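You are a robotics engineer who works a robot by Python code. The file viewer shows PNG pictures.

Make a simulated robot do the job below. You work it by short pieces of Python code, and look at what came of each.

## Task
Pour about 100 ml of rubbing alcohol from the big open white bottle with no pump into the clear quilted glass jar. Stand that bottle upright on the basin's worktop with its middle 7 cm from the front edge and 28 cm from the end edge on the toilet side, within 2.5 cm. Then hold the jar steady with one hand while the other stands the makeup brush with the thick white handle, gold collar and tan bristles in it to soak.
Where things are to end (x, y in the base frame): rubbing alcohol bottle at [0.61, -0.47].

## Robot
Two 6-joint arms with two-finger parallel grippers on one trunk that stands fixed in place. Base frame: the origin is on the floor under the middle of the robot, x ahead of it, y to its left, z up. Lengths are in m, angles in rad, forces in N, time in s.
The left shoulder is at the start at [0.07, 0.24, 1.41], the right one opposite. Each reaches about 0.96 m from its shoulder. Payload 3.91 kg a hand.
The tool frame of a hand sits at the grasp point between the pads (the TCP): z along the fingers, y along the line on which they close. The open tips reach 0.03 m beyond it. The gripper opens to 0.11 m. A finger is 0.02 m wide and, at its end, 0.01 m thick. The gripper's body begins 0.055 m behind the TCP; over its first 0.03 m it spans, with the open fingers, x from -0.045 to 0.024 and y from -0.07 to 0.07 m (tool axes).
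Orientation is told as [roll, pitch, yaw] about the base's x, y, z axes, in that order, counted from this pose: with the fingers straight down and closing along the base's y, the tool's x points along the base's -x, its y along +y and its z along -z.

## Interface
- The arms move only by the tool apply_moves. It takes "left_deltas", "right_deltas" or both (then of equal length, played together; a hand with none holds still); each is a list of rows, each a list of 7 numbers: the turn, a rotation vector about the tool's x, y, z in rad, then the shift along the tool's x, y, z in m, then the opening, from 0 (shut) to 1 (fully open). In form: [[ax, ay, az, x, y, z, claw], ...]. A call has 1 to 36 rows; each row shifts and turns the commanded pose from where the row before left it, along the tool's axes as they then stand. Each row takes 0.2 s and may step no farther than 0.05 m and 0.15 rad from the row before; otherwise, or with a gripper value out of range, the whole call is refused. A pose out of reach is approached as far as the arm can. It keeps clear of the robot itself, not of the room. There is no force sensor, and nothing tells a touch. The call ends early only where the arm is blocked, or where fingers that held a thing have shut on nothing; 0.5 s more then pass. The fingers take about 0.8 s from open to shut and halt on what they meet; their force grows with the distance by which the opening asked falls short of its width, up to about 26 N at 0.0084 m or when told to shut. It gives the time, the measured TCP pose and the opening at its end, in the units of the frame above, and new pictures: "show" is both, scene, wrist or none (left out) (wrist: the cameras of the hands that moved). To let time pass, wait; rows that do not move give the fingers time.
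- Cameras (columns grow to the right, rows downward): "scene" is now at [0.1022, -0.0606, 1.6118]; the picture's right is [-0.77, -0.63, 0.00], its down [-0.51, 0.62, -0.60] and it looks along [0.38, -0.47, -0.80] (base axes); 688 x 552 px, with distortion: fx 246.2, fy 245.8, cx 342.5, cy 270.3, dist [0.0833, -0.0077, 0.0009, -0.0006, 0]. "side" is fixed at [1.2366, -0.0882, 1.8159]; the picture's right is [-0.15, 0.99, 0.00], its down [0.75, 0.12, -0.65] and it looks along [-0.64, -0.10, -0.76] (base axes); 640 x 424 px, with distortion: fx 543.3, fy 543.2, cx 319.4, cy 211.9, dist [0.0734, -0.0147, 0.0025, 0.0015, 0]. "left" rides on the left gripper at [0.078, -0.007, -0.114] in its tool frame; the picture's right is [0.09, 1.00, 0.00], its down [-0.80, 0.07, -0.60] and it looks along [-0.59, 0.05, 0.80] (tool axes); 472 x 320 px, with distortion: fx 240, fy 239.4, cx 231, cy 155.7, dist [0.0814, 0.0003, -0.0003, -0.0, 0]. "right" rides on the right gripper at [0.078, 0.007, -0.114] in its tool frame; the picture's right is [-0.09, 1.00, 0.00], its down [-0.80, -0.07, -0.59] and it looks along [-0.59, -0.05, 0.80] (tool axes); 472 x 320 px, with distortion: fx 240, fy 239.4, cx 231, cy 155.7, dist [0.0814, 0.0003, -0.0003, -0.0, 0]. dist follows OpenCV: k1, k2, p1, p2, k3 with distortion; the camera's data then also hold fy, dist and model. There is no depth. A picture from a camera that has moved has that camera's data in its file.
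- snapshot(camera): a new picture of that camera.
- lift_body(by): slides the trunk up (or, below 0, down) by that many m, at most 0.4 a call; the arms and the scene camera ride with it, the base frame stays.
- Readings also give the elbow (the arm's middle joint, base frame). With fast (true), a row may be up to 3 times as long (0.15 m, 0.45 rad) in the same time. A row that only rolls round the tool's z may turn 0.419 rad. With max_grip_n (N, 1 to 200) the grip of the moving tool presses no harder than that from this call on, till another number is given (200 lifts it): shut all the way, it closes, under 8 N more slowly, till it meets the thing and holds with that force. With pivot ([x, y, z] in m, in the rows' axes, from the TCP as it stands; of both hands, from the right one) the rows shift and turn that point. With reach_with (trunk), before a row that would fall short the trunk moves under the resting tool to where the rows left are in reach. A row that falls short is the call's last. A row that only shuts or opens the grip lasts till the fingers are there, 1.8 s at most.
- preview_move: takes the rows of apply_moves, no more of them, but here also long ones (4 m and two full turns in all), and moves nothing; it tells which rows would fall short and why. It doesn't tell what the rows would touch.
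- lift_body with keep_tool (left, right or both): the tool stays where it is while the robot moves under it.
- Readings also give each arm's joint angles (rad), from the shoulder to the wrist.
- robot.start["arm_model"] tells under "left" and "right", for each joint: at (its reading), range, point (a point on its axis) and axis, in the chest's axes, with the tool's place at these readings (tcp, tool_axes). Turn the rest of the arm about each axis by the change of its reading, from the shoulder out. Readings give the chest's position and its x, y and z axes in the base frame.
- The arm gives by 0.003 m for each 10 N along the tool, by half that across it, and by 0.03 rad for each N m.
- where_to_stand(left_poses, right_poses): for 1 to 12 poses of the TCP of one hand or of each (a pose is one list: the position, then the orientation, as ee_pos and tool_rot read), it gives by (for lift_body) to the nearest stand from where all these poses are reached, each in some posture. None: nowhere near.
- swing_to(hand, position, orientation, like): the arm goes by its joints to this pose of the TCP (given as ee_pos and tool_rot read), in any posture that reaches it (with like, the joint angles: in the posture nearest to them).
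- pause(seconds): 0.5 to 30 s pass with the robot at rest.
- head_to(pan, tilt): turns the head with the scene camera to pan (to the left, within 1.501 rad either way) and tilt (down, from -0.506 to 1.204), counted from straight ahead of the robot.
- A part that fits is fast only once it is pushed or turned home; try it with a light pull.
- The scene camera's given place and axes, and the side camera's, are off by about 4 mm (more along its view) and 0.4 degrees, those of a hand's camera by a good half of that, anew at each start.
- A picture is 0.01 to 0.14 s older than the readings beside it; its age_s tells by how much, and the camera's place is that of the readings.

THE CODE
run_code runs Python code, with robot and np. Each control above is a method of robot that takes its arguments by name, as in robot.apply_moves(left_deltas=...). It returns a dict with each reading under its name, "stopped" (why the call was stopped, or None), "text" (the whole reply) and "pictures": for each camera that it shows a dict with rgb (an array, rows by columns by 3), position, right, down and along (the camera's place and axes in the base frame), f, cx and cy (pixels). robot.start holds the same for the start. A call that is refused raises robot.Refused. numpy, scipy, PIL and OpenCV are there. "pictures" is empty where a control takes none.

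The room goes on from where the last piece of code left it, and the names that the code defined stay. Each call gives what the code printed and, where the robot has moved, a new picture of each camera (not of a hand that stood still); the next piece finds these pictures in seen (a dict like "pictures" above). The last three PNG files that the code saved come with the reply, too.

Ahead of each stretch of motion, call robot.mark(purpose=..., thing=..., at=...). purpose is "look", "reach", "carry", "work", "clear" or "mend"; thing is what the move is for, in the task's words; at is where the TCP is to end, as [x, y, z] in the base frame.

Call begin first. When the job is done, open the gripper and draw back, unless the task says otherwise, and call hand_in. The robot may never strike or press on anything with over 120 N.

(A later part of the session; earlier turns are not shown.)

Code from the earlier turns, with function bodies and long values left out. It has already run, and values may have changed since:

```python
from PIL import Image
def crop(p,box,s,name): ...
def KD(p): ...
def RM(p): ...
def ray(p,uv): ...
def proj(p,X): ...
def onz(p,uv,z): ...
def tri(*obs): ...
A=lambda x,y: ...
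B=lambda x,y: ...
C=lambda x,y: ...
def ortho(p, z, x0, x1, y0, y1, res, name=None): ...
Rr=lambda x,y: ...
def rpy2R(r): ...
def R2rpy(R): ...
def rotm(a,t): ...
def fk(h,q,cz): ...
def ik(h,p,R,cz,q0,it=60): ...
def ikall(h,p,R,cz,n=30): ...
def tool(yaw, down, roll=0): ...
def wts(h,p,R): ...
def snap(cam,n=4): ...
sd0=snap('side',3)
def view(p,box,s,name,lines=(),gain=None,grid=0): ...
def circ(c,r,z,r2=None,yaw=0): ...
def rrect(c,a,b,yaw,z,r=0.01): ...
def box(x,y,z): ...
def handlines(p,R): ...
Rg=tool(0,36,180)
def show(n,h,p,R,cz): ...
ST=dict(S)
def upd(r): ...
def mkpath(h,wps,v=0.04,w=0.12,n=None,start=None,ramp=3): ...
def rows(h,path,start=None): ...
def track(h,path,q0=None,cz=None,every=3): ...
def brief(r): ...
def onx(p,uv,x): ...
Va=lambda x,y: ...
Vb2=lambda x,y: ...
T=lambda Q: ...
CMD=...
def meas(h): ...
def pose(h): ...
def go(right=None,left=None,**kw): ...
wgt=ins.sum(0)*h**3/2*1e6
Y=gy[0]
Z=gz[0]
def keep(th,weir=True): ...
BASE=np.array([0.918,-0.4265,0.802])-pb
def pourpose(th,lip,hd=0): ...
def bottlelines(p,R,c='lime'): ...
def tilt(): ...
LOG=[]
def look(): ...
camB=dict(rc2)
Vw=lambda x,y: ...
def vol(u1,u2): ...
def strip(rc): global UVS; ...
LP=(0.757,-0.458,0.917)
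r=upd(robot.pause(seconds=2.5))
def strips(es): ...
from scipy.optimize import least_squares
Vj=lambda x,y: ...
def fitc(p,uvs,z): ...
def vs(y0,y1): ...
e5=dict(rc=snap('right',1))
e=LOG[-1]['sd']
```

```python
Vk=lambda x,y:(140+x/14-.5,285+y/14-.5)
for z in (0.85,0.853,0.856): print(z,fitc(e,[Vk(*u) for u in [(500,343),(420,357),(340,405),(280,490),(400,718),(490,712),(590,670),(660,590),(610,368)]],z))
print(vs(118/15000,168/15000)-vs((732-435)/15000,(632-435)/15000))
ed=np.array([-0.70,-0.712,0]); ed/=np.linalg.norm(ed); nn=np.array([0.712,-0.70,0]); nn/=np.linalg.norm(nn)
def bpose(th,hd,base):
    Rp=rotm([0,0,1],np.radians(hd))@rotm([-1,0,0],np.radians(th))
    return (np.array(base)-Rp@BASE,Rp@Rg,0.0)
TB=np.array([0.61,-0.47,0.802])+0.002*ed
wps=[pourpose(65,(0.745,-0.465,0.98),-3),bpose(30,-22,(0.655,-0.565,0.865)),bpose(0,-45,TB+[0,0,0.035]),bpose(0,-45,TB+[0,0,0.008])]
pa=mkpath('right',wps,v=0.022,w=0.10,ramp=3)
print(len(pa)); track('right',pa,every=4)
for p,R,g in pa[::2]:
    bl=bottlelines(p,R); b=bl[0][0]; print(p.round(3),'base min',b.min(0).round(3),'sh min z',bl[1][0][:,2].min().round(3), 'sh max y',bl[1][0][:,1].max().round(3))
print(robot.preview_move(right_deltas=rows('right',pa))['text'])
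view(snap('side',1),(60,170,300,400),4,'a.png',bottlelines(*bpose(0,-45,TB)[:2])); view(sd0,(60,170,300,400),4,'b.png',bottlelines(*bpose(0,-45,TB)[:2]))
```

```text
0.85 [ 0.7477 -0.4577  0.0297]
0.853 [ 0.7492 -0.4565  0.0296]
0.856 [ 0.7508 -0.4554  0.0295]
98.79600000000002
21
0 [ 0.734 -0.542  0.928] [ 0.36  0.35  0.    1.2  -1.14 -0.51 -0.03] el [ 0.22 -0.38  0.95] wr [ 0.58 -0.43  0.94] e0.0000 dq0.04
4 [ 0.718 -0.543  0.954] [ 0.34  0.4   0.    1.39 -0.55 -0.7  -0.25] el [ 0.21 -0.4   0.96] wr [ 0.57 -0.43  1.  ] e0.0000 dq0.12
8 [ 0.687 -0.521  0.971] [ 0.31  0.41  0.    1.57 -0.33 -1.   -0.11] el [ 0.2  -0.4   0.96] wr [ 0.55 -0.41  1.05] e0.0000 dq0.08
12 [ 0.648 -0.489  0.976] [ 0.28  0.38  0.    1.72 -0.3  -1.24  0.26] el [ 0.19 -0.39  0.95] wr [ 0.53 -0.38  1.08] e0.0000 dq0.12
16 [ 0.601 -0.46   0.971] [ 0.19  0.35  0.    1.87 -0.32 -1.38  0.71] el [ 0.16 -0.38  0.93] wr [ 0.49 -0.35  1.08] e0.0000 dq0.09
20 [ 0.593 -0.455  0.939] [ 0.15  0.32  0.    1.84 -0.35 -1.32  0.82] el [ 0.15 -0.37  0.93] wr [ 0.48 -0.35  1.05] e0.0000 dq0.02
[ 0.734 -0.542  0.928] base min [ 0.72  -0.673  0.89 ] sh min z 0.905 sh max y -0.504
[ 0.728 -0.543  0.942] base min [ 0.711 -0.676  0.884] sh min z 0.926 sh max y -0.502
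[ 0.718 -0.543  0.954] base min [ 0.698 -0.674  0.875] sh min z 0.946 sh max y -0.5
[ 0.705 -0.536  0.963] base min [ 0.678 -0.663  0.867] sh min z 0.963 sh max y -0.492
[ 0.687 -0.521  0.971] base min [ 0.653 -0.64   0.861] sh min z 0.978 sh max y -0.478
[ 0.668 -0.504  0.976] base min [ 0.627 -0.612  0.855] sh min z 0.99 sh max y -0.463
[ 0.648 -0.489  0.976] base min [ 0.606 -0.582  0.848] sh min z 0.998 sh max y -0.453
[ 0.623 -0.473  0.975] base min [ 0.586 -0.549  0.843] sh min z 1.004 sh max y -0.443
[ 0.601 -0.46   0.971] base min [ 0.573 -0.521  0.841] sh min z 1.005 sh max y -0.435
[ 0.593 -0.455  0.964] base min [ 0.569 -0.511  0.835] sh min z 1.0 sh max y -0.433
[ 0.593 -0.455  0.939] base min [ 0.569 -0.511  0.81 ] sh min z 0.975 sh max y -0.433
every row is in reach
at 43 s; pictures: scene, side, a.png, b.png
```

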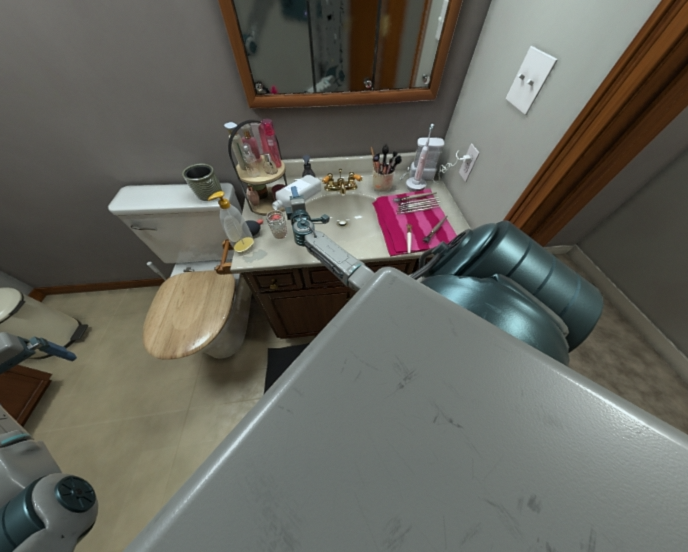

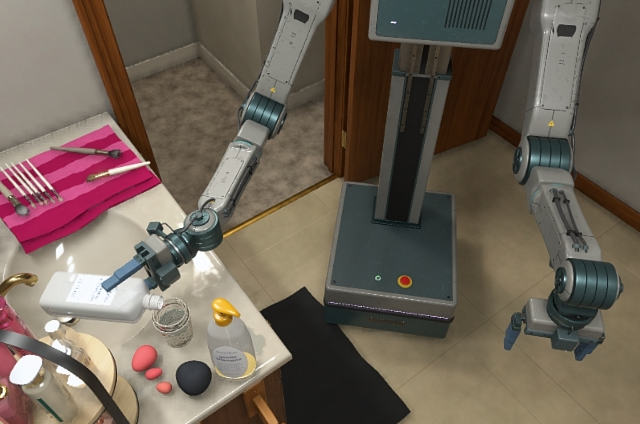

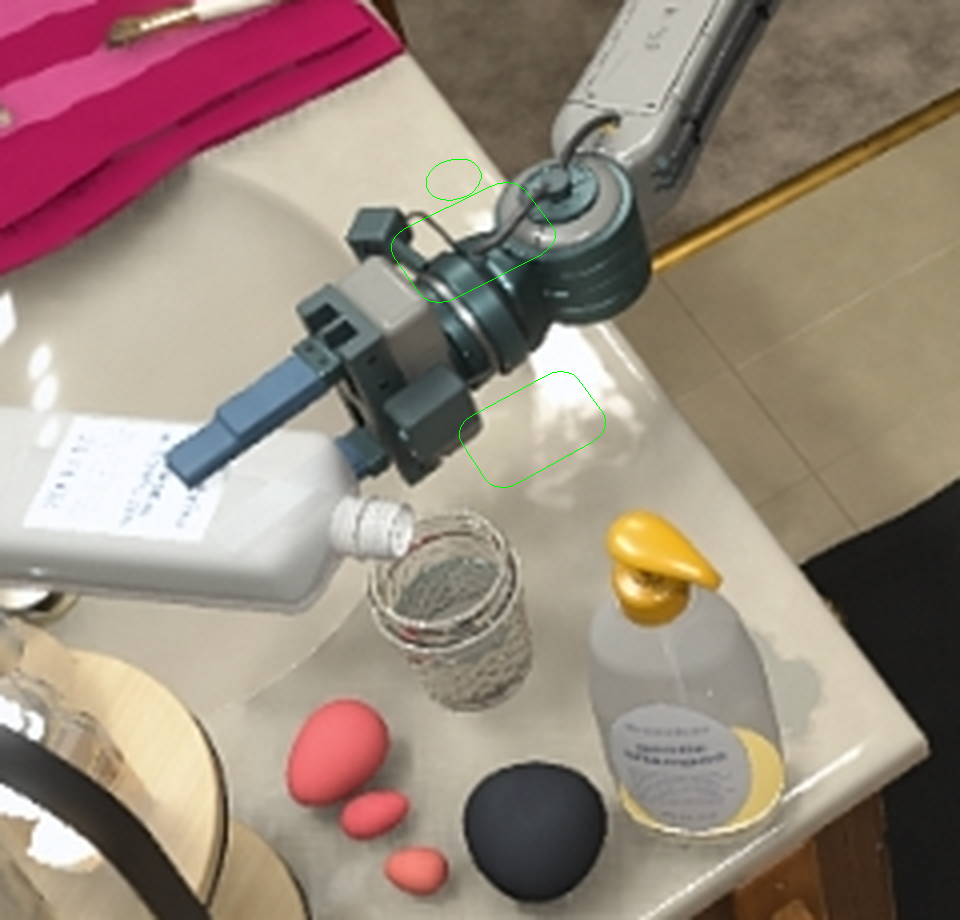

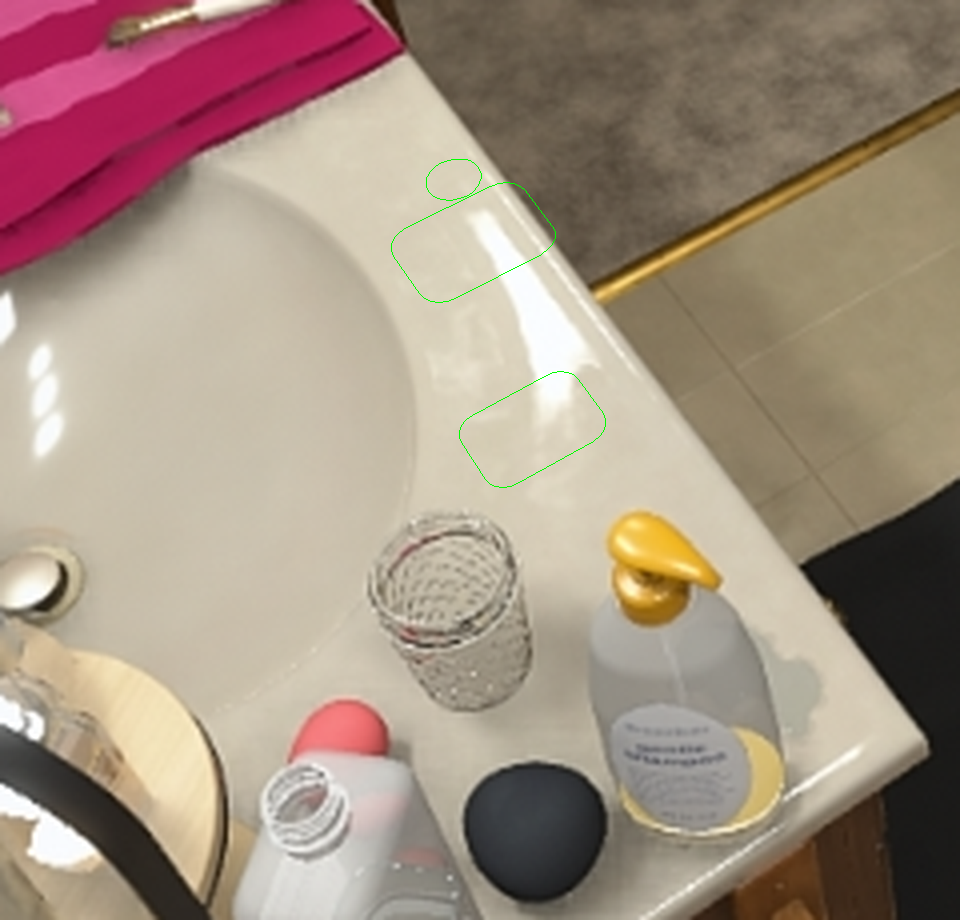

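```python
pa=pa[:-1]+[bpose(0,-45,TB+[0,0,dz]) for dz in (0.008,0.003,0.0,-0.002)]
robot.mark(purpose='carry',thing='rubbing alcohol bottle',at=[float(x) for x in pa[-1][0]])
go(right=pa)
rc6=snap('right',3); sd6=snap('side',2); sc6=snap('scene',2); ST6=dict(ST)
L=bottlelines(*bpose(0,-45,TB)[:2])
view(sd6,(100,170,300,400),4,'a.png',L); view(rc6,(0,0,472,220),3,'b.png'); view(sc6,(230,170,350,280),8,'c.png',L)
```

```text
right meas-cmd [-0.0006 -0.0006  0.0041] [-0.0054 -0.0038 -0.0012]
stopped None t 47.6 cz 1.3092
left [0.7249, 0.2395, 0.9246] [0.003, 0.002, 0.0] 0.11 [0.775, 0.0, 0.0, 1.094, -0.002, -1.868, 0.0]
right [0.5927, -0.4556, 0.9331] [-0.002, -0.949, -0.785] 0.0551 [0.131, 0.321, 0.0, 1.845, -0.36, -1.307, 0.831]
at 48 s; pictures: scene, right, side, a.png, b.png, c.png
```

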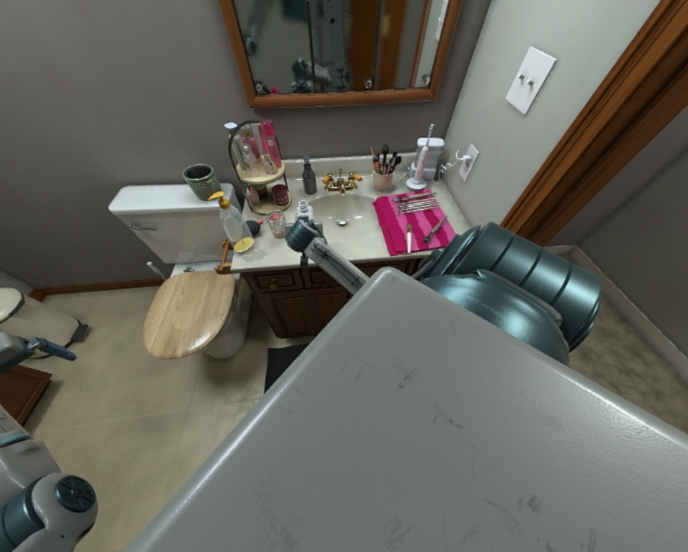

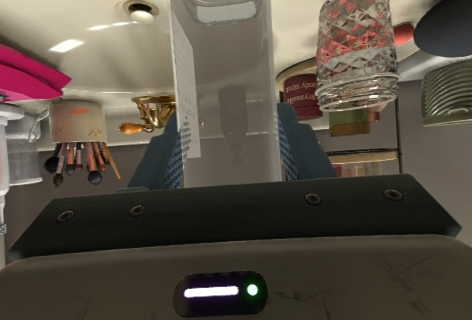

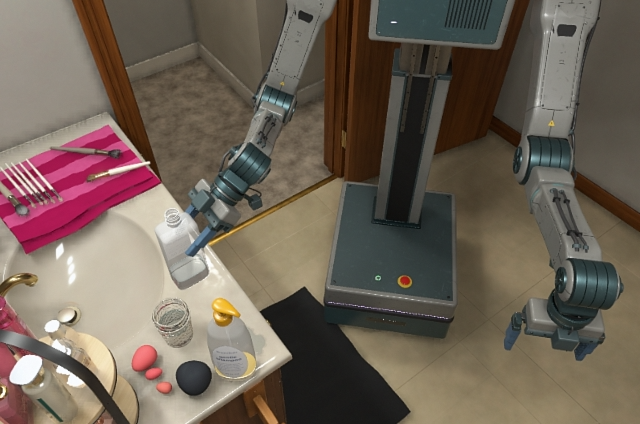

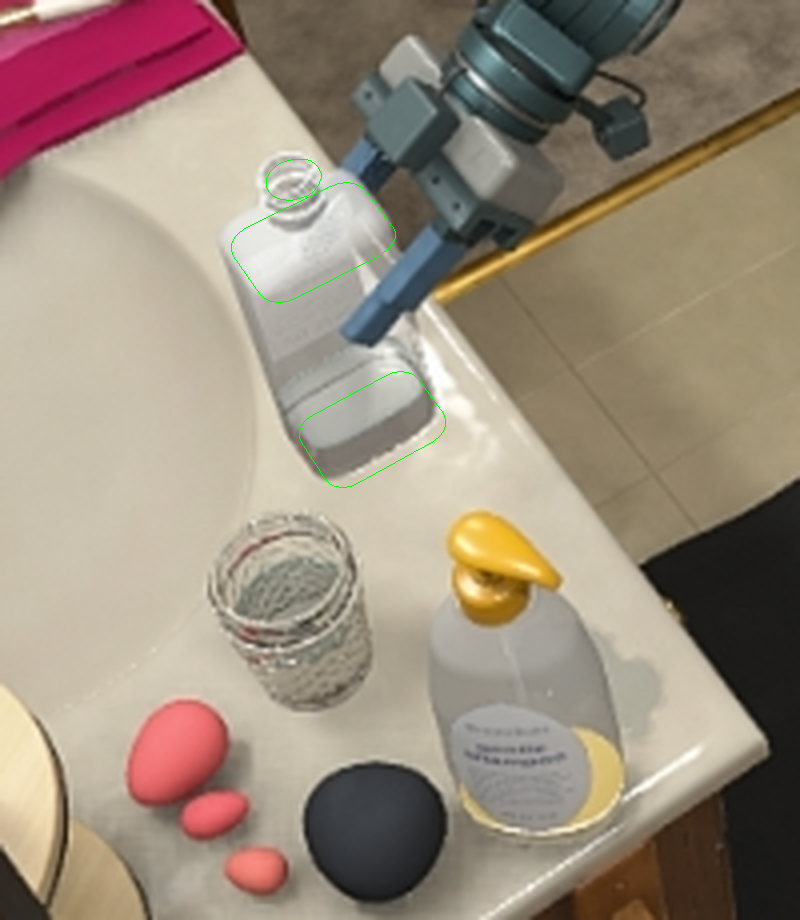

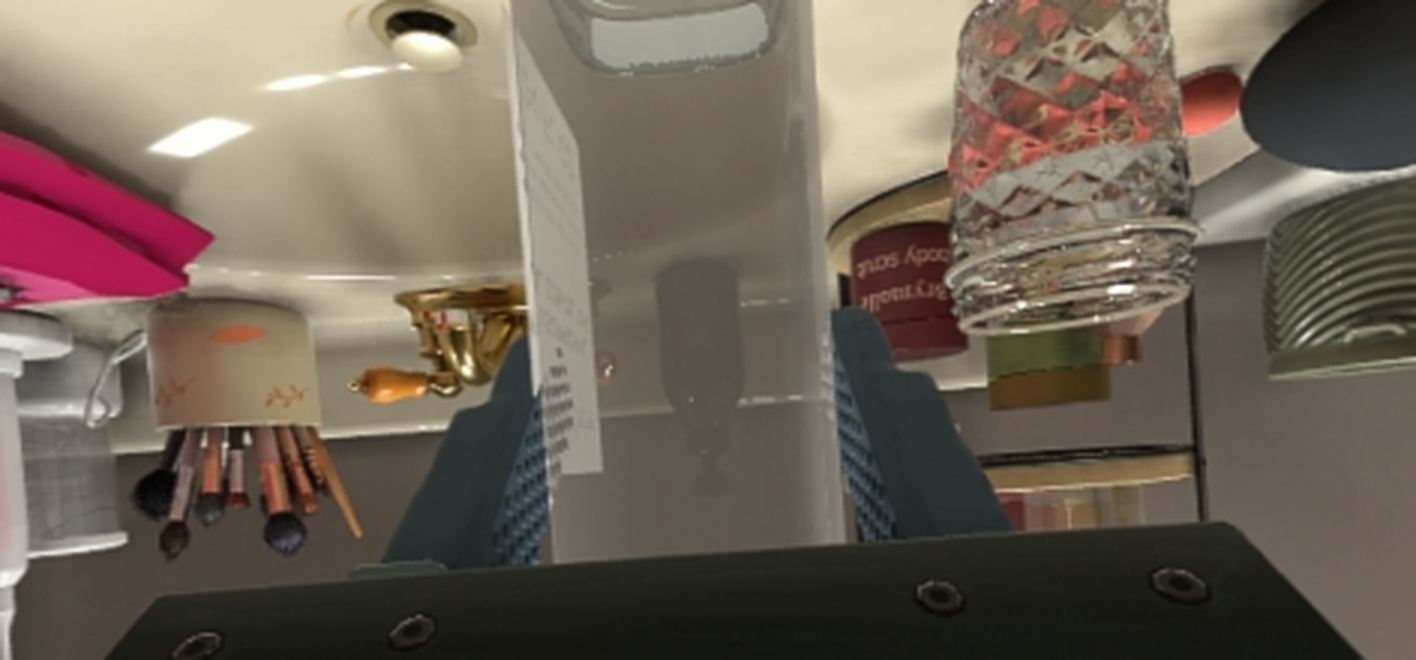

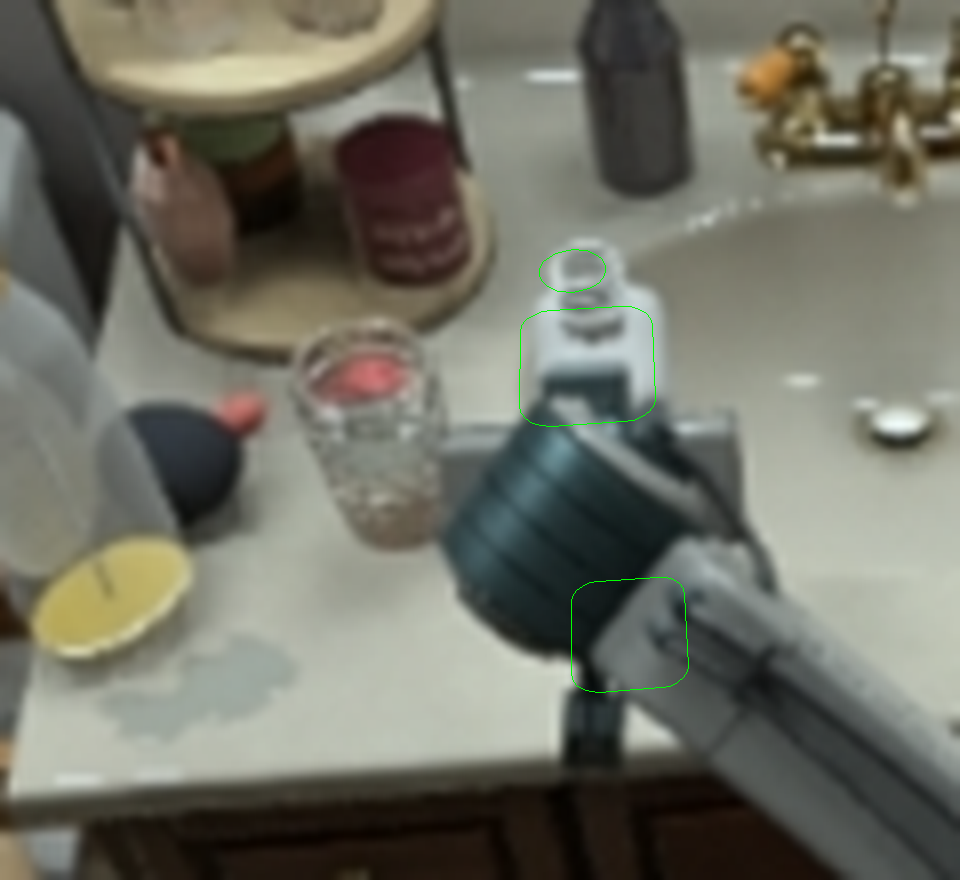

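```python
a=onx(camB,Va(690,190),0.035); b=onx(camB,Va(680,72),0.035); print(a,b,'poured',(a[2]-b[2])*wgt[:,50].sum()/0.001)
OFF=np.array([0.004,0.005,0.0])
Bend=np.array([0.2946,-0.6827,0.8215])+OFF; Btip=np.array([0.3731,-0.8191,0.8215])+OFF
u=(Bend-Btip)/np.linalg.norm(Bend-Btip); hb=np.degrees(np.arctan2(u[1],u[0])); print(hb,np.linalg.norm(Bend-Btip))
Rb=tool(hb,70,0); Pb=Bend-0.088*u-0.023*Rb[:,2]
cz=1.309
show('brush','right',Pb,Rb,cz); show('hover','right',Pb+[0.02,0.0,0.08],Rb,cz)
uR=Rb.T@u; gR=np.array([0,0,0.023])
for hdR,dn,yy,zz in [(70,45,-0.05,0.92),(60,45,-0.04,0.92),(60,35,-0.02,0.92),(50,35,-0.02,0.92)]:
    Rr2=tool(hdR,dn,0); pr=np.array([0.64,yy,zz]); uu=Rr2@uR; pl=pr+Rr2@gR+0.06*uu
    print(hdR,dn,'u',uu.round(2),'pl',pl.round(3)); show('R','right',pr,Rr2,cz)
    for hl,dl in [(-90,10),(-75,20),(-60,30),(-60,20)]:
        z=tool(hl,dl)[:,2]; x=-uu-z*(-uu@z); al=np.degrees(np.arccos(-uu@z)); x/=np.linalg.norm(x); Rl=np.c_[x,np.cross(z,x),z]
        show('   L %d %d al %.0f'%(hl,dl,al),'left',pl,Rl,cz)
for yy in (0.0,0.03):
    show('meetR','right',[0.66,yy,0.87],tool(45,33,180),cz)
    show('meetL','left',[0.66,yy+.01,0.95],tool(-65,45,180),cz); show('meetL2','left',[0.66,yy+.01,1.06],tool(-65,45,180),cz)
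```

```text
[0.035  0.0015 0.0595] [0.035  0.0011 0.029 ] poured 108.66855698206548
119.9209948186718 0.15737601469093065
brush 1.309 [([0.08, 1.08, 0.0, 0.88, -1.87, 1.65, -2.72], [0.11, -0.6, 1.12]), ([0.08, 1.07, 0.0, 0.88, 1.27, -1.65, 0.42], [0.11, -0.6, 1.12])]
hover 1.309 [([0.07, 1.19, 0.0, 1.0, -1.76, 1.74, -2.62], [0.1, -0.62, 1.16]), ([0.07, 1.19, 0.0, 1.0, 1.38, -1.74, 0.52], [0.1, -0.62, 1.16])]
70 45 u [0.31 0.85 0.42] pl [0.664 0.016 0.929]
R 1.309 [([0.41, -0.14, 0.0, 1.52, 0.58, -1.59, 2.07], [0.25, -0.18, 0.95]), ([0.41, -0.14, 0.0, 1.52, -2.56, 1.59, -1.07], [0.25, -0.18, 0.95])]
   L -90 10 al 24 1.309 [([0.56, -0.06, 0.0, 1.04, 1.35, -1.55, -0.68], [0.3, 0.22, 0.97])]
   L -75 20 al 33 1.309 [([0.44, -0.1, 0.0, 1.32, 1.08, -1.37, 0.01], [0.26, 0.2, 0.95])]
   L -60 30 al 44 1.309 [([0.36, -0.18, 0.0, 1.5, -2.43, 1.29, -2.71], [0.23, 0.17, 0.94]), ([0.36, -0.18, 0.0, 1.5, 0.71, -1.29, 0.43], [0.23, 0.17, 0.94])]
   L -60 20 al 46 1.309 [([0.33, -0.15, 0.0, 1.47, -2.22, 1.17, -2.99], [0.22, 0.18, 0.93]), ([0.33, -0.15, 0.0, 1.47, 0.93, -1.17, 0.15], [0.22, 0.18, 0.93])]
60 45 u [0.45 0.78 0.42] pl [0.675 0.021 0.929]
R 1.309 [([0.36, -0.2, 0.0, 1.59, 0.46, -1.5, 2.2], [0.23, -0.16, 0.94]), ([0.36, -0.2, 0.0, 1.59, -2.68, 1.5, -0.94], [0.23, -0.16, 0.94])]
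   L -90 10 al 32 1.309 [([0.59, -0.05, 0.0, 0.98, 1.35, -1.54, -0.55], [0.32, 0.22, 0.98])]
   L -75 20 al 42 1.309 [([0.46, -0.09, 0.0, 1.27, 1.09, -1.36, -0.01], [0.27, 0.2, 0.95])]
   L -60 30 al 53 1.309 [([0.39, -0.16, 0.0, 1.46, -2.41, 1.28, -2.78], [0.24, 0.17, 0.94]), ([0.39, -0.16, 0.0, 1.46, 0.73, -1.28, 0.36], [0.24, 0.17, 0.94])]
   L -60 20 al 55 1.309 [([0.36, -0.13, 0.0, 1.43, 0.94, -1.16, 0.12], [0.23, 0.18, 0.94])]
60 35 u [0.41 0.71 0.57] pl [0.674 0.039 0.941]
R 1.309 [([0.32, -0.2, 0.0, 1.58, -2.53, 1.36, -1.0], [0.21, -0.16, 0.93]), ([0.32, -0.2, 0.0, 1.57, 0.61, -1.36, 2.14], [0.21, -0.16, 0.93])]
   L -90 10 al 37 1.309 [([0.59, -0.02, 0.0, 1.03, 1.38, -1.57, -0.78], [0.31, 0.23, 0.98])]
   L -75 20 al 42 1.309 [([0.46, -0.05, 0.0, 1.31, 1.12, -1.39, -0.24], [0.27, 0.22, 0.95])]
   L -60 30 al 50 1.309 [([0.39, -0.13, 0.0, 1.5, -2.38, 1.31, -2.97], [0.24, 0.19, 0.94]), ([0.39, -0.13, 0.0, 1.5, 0.76, -1.31, 0.17], [0.24, 0.19, 0.94])]
   L -60 20 al 54 1.309 [([0.36, -0.1, 0.0, 1.47, 0.97, -1.19, -0.06], [0.23, 0.2, 0.93])]
50 35 u [0.53 0.63 0.57] pl [0.684 0.032 0.941]
R 1.309 [([0.26, -0.25, 0.0, 1.64, 0.47, -1.26, 2.26], [0.19, -0.14, 0.93]), ([0.26, -0.25, 0.0, 1.64, -2.67, 1.26, -0.88], [0.19, -0.14, 0.93])]
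   L -90 10 al 44 1.309 [([0.62, -0.03, 0.0, 0.97, 1.37, -1.56, -0.69], [0.32, 0.23, 0.99])]
   L -75 20 al 50 1.309 [([0.49, -0.07, 0.0, 1.27, 1.11, -1.38, -0.23], [0.28, 0.21, 0.96])]
   L -60 30 al 58 1.309 [([0.42, -0.14, 0.0, 1.46, 0.75, -1.29, 0.12], [0.25, 0.18, 0.95])]
   L -60 20 al 63 1.309 [([0.38, -0.11, 0.0, 1.43, 0.96, -1.17, -0.08], [0.24, 0.19, 0.94])]
meetR 1.309 [([0.26, -0.28, 0.0, 1.48, -2.68, 1.03, 2.23], [0.19, -0.13, 0.93]), ([0.26, -0.28, 0.0, 1.48, 0.46, -1.03, -0.91], [0.19, -0.13, 0.93])]
meetL 1.309 [([0.46, -0.24, 0.0, 1.51, 0.45, -1.56, -0.98], [0.26, 0.14, 0.96])]
meetL2 1.309 [([0.59, -0.27, 0.0, 1.64, 0.44, -1.78, -0.84], [0.31, 0.13, 0.99])]
meetR 1.309 [([0.26, -0.34, 0.0, 1.45, -2.74, 1.01, 2.23], [0.19, -0.1, 0.94]), ([0.26, -0.34, 0.0, 1.45, 0.41, -1.01, -0.91], [0.19, -0.1, 0.94])]
meetL 1.309 [([0.46, -0.18, 0.0, 1.53, -2.62, 1.58, 2.17], [0.27, 0.17, 0.96]), ([0.46, -0.18, 0.0, 1.53, 0.52, -1.58, -0.97], [0.27, 0.17, 0.96])]
meetL2 1.309 [([0.59, -0.2, 0.0, 1.66, -2.63, 1.79, 2.32], [0.31, 0.16, 0.99]), ([0.59, -0.2, 0.0, 1.66, 0.52, -1.79, -0.82], [0.31, 0.16, 0.99])]
at 48 s; pictures: none, as the robot has not moved
```

```python
p0,R0p=CMD['right']
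Ph=Pb-0.065*Rb[:,2]
robot.mark(purpose='clear',thing='rubbing alcohol bottle',at=[float(x) for x in p0])
go(right=[(p0,R0p,0.8)])
wps=[(p0-0.045*nn+[0,0,0.008],R0p,0.8),(p0-0.085*nn+0.02*ed+[0,0,0.012],tool(-46,42,180),0.75),((0.42,-0.55,0.935),tool(-53,78,180),0.5),(Ph,Rb,0.38)]
pa=mkpath('right',wps,v=0.036,w=0.115)
track('right',pa); t=robot.preview_move(right_deltas=rows('right',pa))['text']; print(t)
rw=np.array(rows('right',pa)); print(np.linalg.norm(rw[:,:3],axis=1).max(),np.linalg.norm(rw[:,3:6],axis=1).max())
if 'every row' in t:
    robot.mark(purpose='reach',thing='makeup brush',at=[float(x) for x in Pb])
    go(right=pa)
    rc7=snap('right',3); sd7=snap('side',2); sc7=snap('scene',2); ST7=dict(ST)
    L=[(np.array([Bend,Btip]),'lime'),(np.array([Bend-0.088*u]),'cyan')]
    view(rc7,(0,0,472,220),3,'a.png',L); view(sd7,(20,80,220,230),6,'b.png',L)
```

```text
right meas-cmd [-0.0007  0.0011  0.0035] [ 0.0025  0.0025 -0.0006]
stopped None t 49.0 cz 1.3091
left [0.7249, 0.2395, 0.9245] [0.003, 0.002, 0.0] 0.11 [0.775, 0.0, 0.0, 1.094, -0.002, -1.868, 0.0]
right [0.5926, -0.4539, 0.9325] [0.0, -0.939, -0.786] 0.0881 [0.133, 0.323, 0.0, 1.843, -0.351, -1.312, 0.829]
0 [ 0.586 -0.445  0.931] [ 0.12  0.3   0.    1.85 -0.38 -1.31  0.82] el [ 0.14 -0.36  0.92] wr [ 0.48 -0.34  1.04] e0.0000 dq0.03
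3 [ 0.508 -0.411  0.941] [ 0.01  0.3   0.    2.09 -0.29 -1.56  0.81] el [ 0.09 -0.36  0.92] wr [ 0.42 -0.31  1.07] e0.0000 dq0.13
6 [ 0.45  -0.479  0.938] [-0.08  0.79  0.    2.09  0.4  -1.7   1.17] el [ 0.07 -0.53  1.02] wr [ 0.4  -0.42  1.11] e0.0001 dq0.27
9 [ 0.411 -0.573  0.933] [-0.34  1.35  0.    1.88  1.12 -1.28  1.29] el [ 0.06 -0.64  1.22] wr [ 0.4  -0.55  1.12] e0.0001 dq0.22
10 [ 0.399 -0.604  0.93 ] [-0.53  1.57  0.    1.78  1.4  -1.04  1.22] el [ 0.09 -0.65  1.3 ] wr [ 0.4  -0.6   1.12] e0.0013 dq0.28
11 [ 0.388 -0.636  0.926] [-0.61  1.63  0.    1.66  1.61 -0.98  1.06] el [ 0.1  -0.65  1.32] wr [ 0.4  -0.64  1.11] e0.0067 dq0.21
12 [ 0.379 -0.67   0.922] [-0.56  1.57  0.    1.52  1.71 -1.08  0.88] el [ 0.09 -0.65  1.3 ] wr [ 0.39 -0.69  1.11] e0.0017 dq0.18
15 [ 0.359 -0.767  0.906] [ 0.04  1.18  0.    0.99  1.37 -1.68  0.49] el [ 0.1  -0.62  1.16] wr [ 0.39 -0.82  1.09] e0.0000 dq0.17
16 [ 0.358 -0.78   0.904] [ 0.14  1.15  0.    0.89  1.3  -1.74  0.43] el [ 0.11 -0.61  1.15] wr [ 0.39 -0.84  1.08] e0.0000 dq0.10
right hand would fall short: row 11, 12, 13, 14, 15 (row 11: the arm can't take that pose from this posture; short by 0.017 m and 0.052 rad; another posture of the arm reaches the last pose; with reach_with the robot looks for a place from which the rows are in reach)
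0.11725571042057906 0.03792346483444651
at 49 s; pictures: scene, right, side
```

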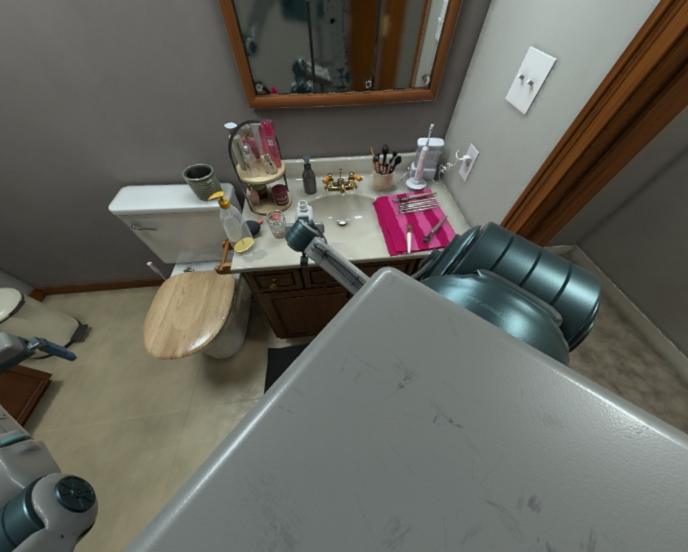

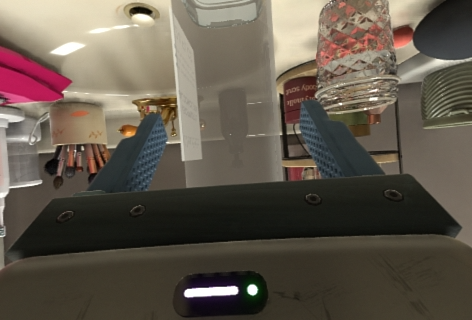

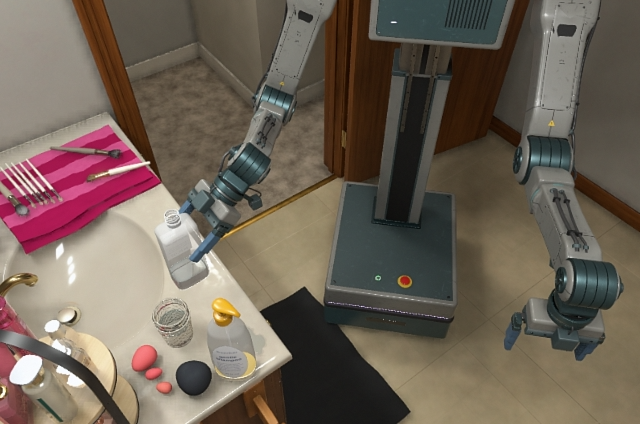

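```python
Ph=Pb-0.055*Rb[:,2]
wps=[(p0-0.045*nn+[0,0,0.003],R0p,0.8),(p0-0.075*nn+0.02*ed+[0,0,-0.002],tool(-46,42,180),0.75),((0.445,-0.55,0.905),tool(-53,80,180),0.5),((0.40,-0.68,0.897),tool(-57,100,180),0.42),(Ph,Rb,0.38)]
pa=mkpath('right',wps,v=0.034,w=0.11)
track('right',pa); t=robot.preview_move(right_deltas=rows('right',pa))['text']; print(t)
def handpts(p,R,g):
    o=g*0.055; P_=[]
    def bx(x,y,z):
        P_.append(np.stack(np.meshgrid(*[np.linspace(a,b,max(2,int(abs(b-a)/0.008)+1)) for a,b in (x,y,z)]),-1).reshape(-1,3))
    for s in (1,-1): bx((-.01,.01),(s*o,s*(o+.011)),(.003,.03)); bx((-.01,.01),(s*o,s*(o+.016)),(-.07,.003))
    bx((-.024,.024),(-.056,.056),(-.1,-.055)); bx((-.045,-.024),(-.018,.018),(-.095,-.055)); bx((.07,.11),(-.022,.022),(-.15,-.105)); bx((-.04,.04),(-.045,.045),(-.23,-.1))
    return np.vstack(P_)@R.T+p
def dbottle(X):
    d=X-TB; a=abs(d@nn)-0.023; b=abs(d@ed)-0.0145
    return np.hypot(np.maximum(np.hypot(np.maximum(a,0),np.maximum(b,0))-0.013,0),np.maximum(d[:,2]-0.212,0)).min()
cl=[round(dbottle(handpts(*x)),3) for x in pa]; print(cl)
if 'every row' in t and min(cl)>0.008:
    robot.mark(purpose='reach',thing='makeup brush',at=[float(x) for x in Pb])
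    go(right=pa)
    rc7=snap('right',3); sd7=snap('side',2); sc7=snap('scene',2); ST7=dict(ST)
    L=[(np.array([Bend,Btip]),'lime'),(np.array([Bend-0.088*u]),'cyan')]
    view(rc7,(0,0,472,220),3,'a.png',L); view(sd7,(20,80,220,230),6,'b.png',L)
```

```text
0 [ 0.586 -0.445  0.931] [ 0.12  0.29  0.    1.85 -0.38 -1.31  0.82] el [ 0.14 -0.36  0.92] wr [ 0.48 -0.34  1.04] e0.0000 dq0.03
3 [ 0.515 -0.418  0.925] [ 0.01  0.31  0.    2.04 -0.26 -1.53  0.83] el [ 0.1  -0.37  0.92] wr [ 0.42 -0.32  1.06] e0.0000 dq0.13
6 [ 0.474 -0.475  0.913] [-0.02  0.67  0.    2.    0.3  -1.69  1.06] el [ 0.08 -0.49  0.99] wr [ 0.42 -0.41  1.08] e0.0000 dq0.21
9 [ 0.441 -0.559  0.904] [-0.1   1.02  0.    1.8   0.89 -1.53  1.13] el [ 0.07 -0.59  1.1 ] wr [ 0.42 -0.54  1.09] e0.0000 dq0.18
12 [ 0.409 -0.654  0.898] [-0.12  1.18  0.    1.46  1.28 -1.49  0.87] el [ 0.07 -0.62  1.15] wr [ 0.42 -0.67  1.09] e0.0000 dq0.13
15 [ 0.371 -0.747  0.895] [ 0.02  1.16  0.    1.06  1.36 -1.64  0.55] el [ 0.09 -0.62  1.15] wr [ 0.4  -0.79  1.08] e0.0000 dq0.14
17 [ 0.356 -0.777  0.895] [ 0.12  1.14  0.    0.89  1.3  -1.72  0.43] el [ 0.11 -0.61  1.14] wr [ 0.39 -0.83  1.07] e0.0000 dq0.06
every row is in reach
[np.float64(0.013), np.float64(0.013), np.float64(0.025), np.float64(0.038), np.float64(0.043), np.float64(0.041), np.float64(0.048), np.float64(0.06), np.float64(0.075), np.float64(0.099), np.float64(0.126), np.float64(0.153), np.float64(0.184), np.float64(0.216), np.float64(0.248), np.float64(0.28), np.float64(0.302), np.float64(0.314)]
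right meas-cmd [-0.0007 -0.0003  0.0023] [0.0065 0.0005 0.0005]
stopped None t 53.8 cz 1.3078
left [0.7249, 0.2391, 0.9246] [0.003, 0.002, 0.0] 0.11 [0.777, 0.002, 0.0, 1.091, 0.0, -1.868, 0.0]
right [0.3551, -0.7774, 0.8971] [0.003, 0.355, -1.047] 0.0431 [0.098, 1.155, 0.0, 0.909, 1.33, -1.714, 0.436]
at 54 s; pictures: scene, right, side, a.png, b.png
```

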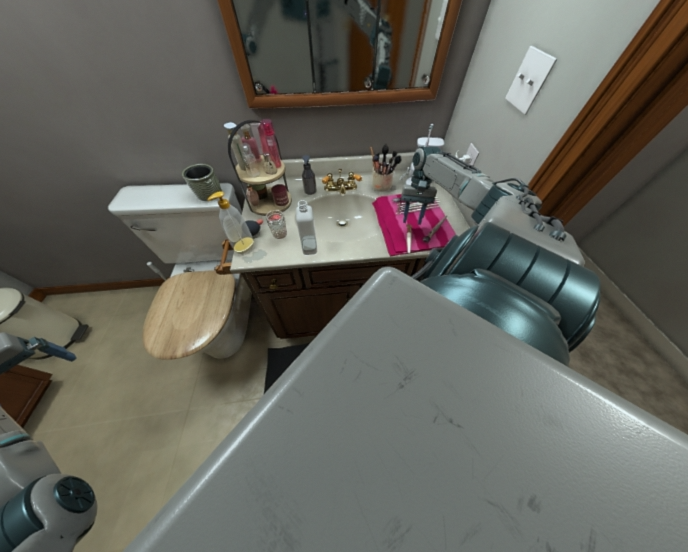

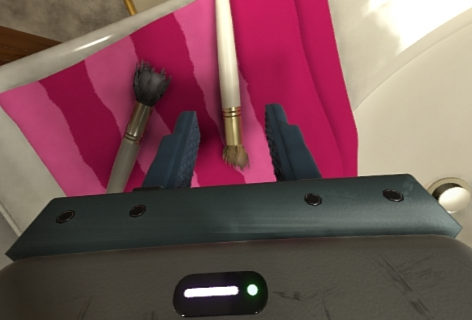

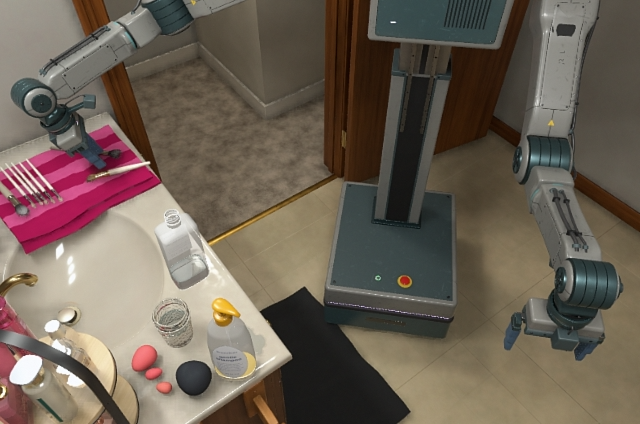

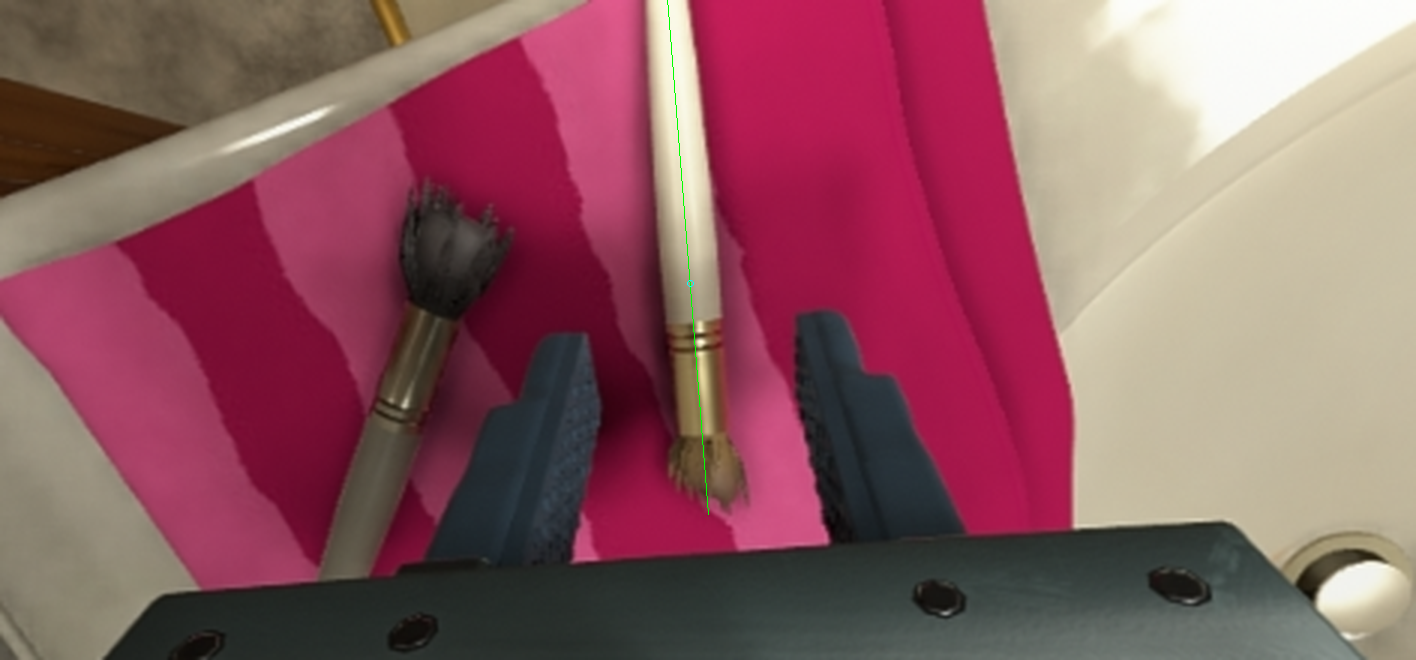

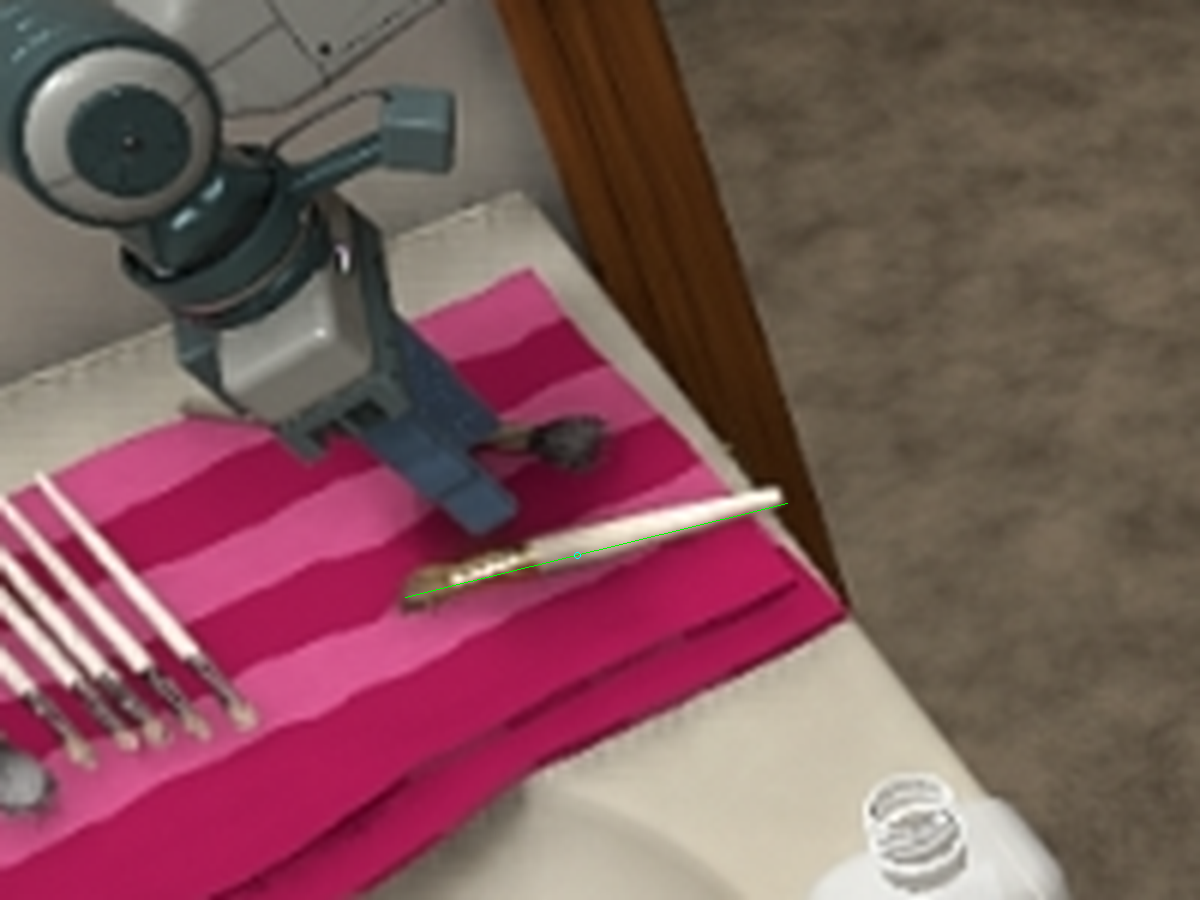

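```python
p,R=meas('right'); T=lambda Q:np.array(Q)@R.T+p; o=0.0431/2
V7=view(sd7,(70,130,160,195),12,'a.png',[(T(box((-.01,.01),(o,o+.01),(.03,.003))),'yellow'),(T(box((-.01,.01),(-o,-o-.01),(.03,.003))),'yellow')])
W7=view(sc7,(385,185,450,260),12,'b.png',[(T(box((-.01,.01),(o,o+.01),(.03,.003))),'yellow'),(T(box((-.01,.01),(-o,-o-.01),(.03,.003))),'yellow')])
U=lambda x,y:np.array((20+x/6-.5,80+y/6-.5))
for du in ([0,0],[1.7,2.3]):
    print('collar',tri((rc7,Va(694,322)),(sd7,U(530,553)+du)),'towel stripe',tri((rc7,Va(521,37)),(sd7,U(703,463)+du)),tri((rc7,Va(388,106)),(sd7,U(660,415)+du)))
print('width',np.linalg.norm(onz(rc7,Va(660,250),0.822)-onz(rc7,Va(718,245),0.822)),np.linalg.norm(onz(rc7,Va(648,10),0.822)-onz(rc7,Va(690,6),0.822)))
```

```text
collar (array([ 0.3499, -0.7653,  0.8294]), [0.003547896097793072, 0.003547896097793106]) towel stripe (array([ 0.2809, -0.7201,  0.8242]), [0.002000068340486988, 0.002000068340486877]) (array([ 0.256 , -0.7492,  0.8253]), [0.0017681385676064903, 0.0017681385676065113])
collar (array([ 0.3493, -0.7651,  0.8203]), [0.002395331730776901, 0.002395331730777022]) towel stripe (array([ 0.2779, -0.7191,  0.8137]), [0.0024536468033815252, 0.002453646803381381]) (array([ 0.2508, -0.7497,  0.8126]), [0.0022368993970229185, 0.002236899397022921])
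width 0.01611171403339496 0.010515898316123496
at 54 s; pictures: a.png, b.png
```

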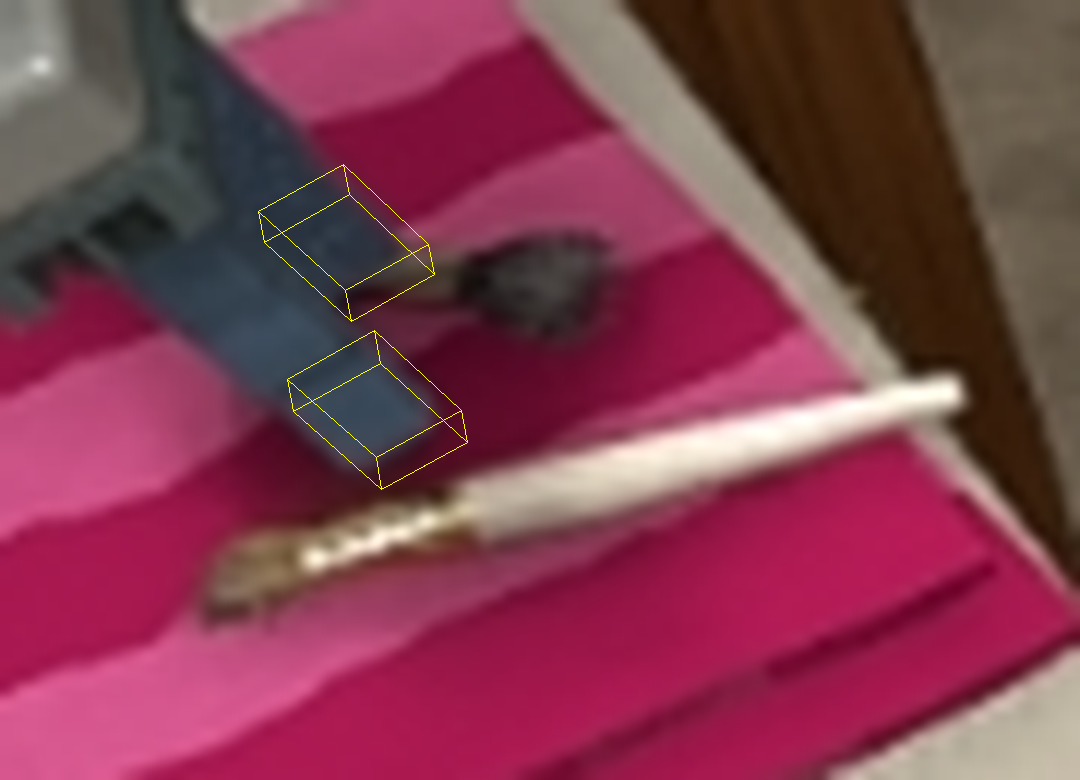

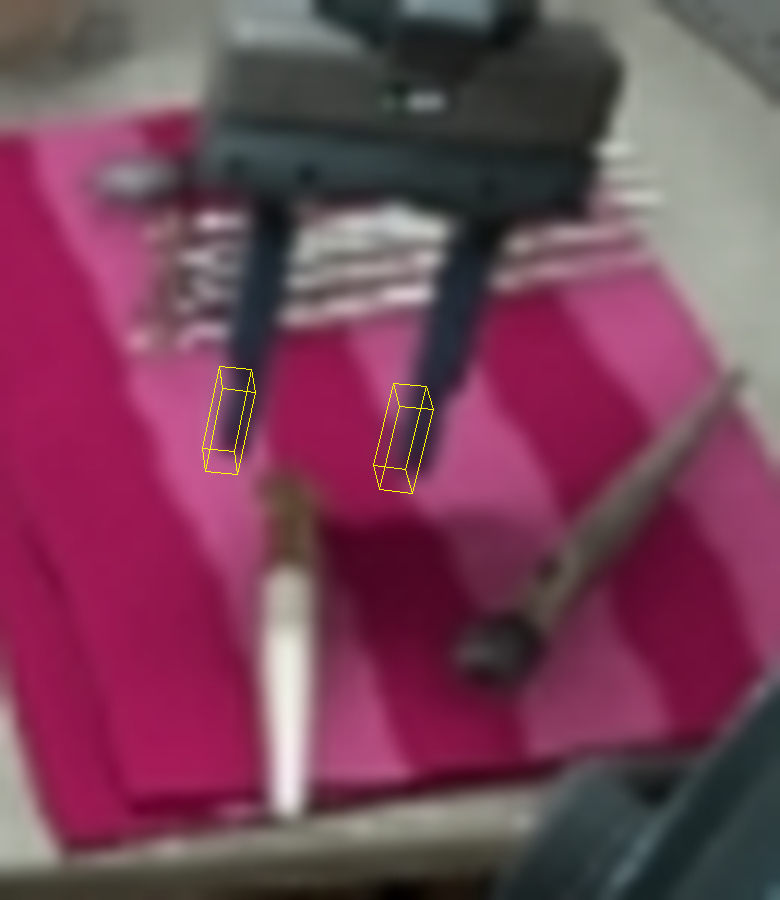

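```python
Pb2=Pb+[0,0,0.0003]
go(right=mkpath('right',[(Pb2,Rb,0.30)],v=0.016,ramp=2)+[(Pb2,Rb,0.27),(Pb2,Rb,0.0)],max_grip_n=14)
rc8=snap('right',3); sd8=snap('side',2); sc8=snap('scene',2); ST8=dict(ST)
view(rc8,(0,0,472,220),3,'a.png'); view(sd8,(70,130,160,195),12,'b.png')
```

```text
right meas-cmd [-0.0014  0.0013  0.0017] [0.0056 0.0022 0.0022]
stopped None t 56.8 cz 1.3078
left [0.725, 0.239, 0.9245] [0.003, 0.002, 0.0] 0.11 [0.777, 0.002, 0.0, 1.091, 0.0, -1.868, 0.0]
right [0.345, -0.7595, 0.8451] [0.001, 0.355, -1.046] 0.0147 [0.045, 1.094, 0.0, 0.909, 1.309, -1.639, 0.433]
at 57 s; pictures: scene, right, side, a.png, b.png
```

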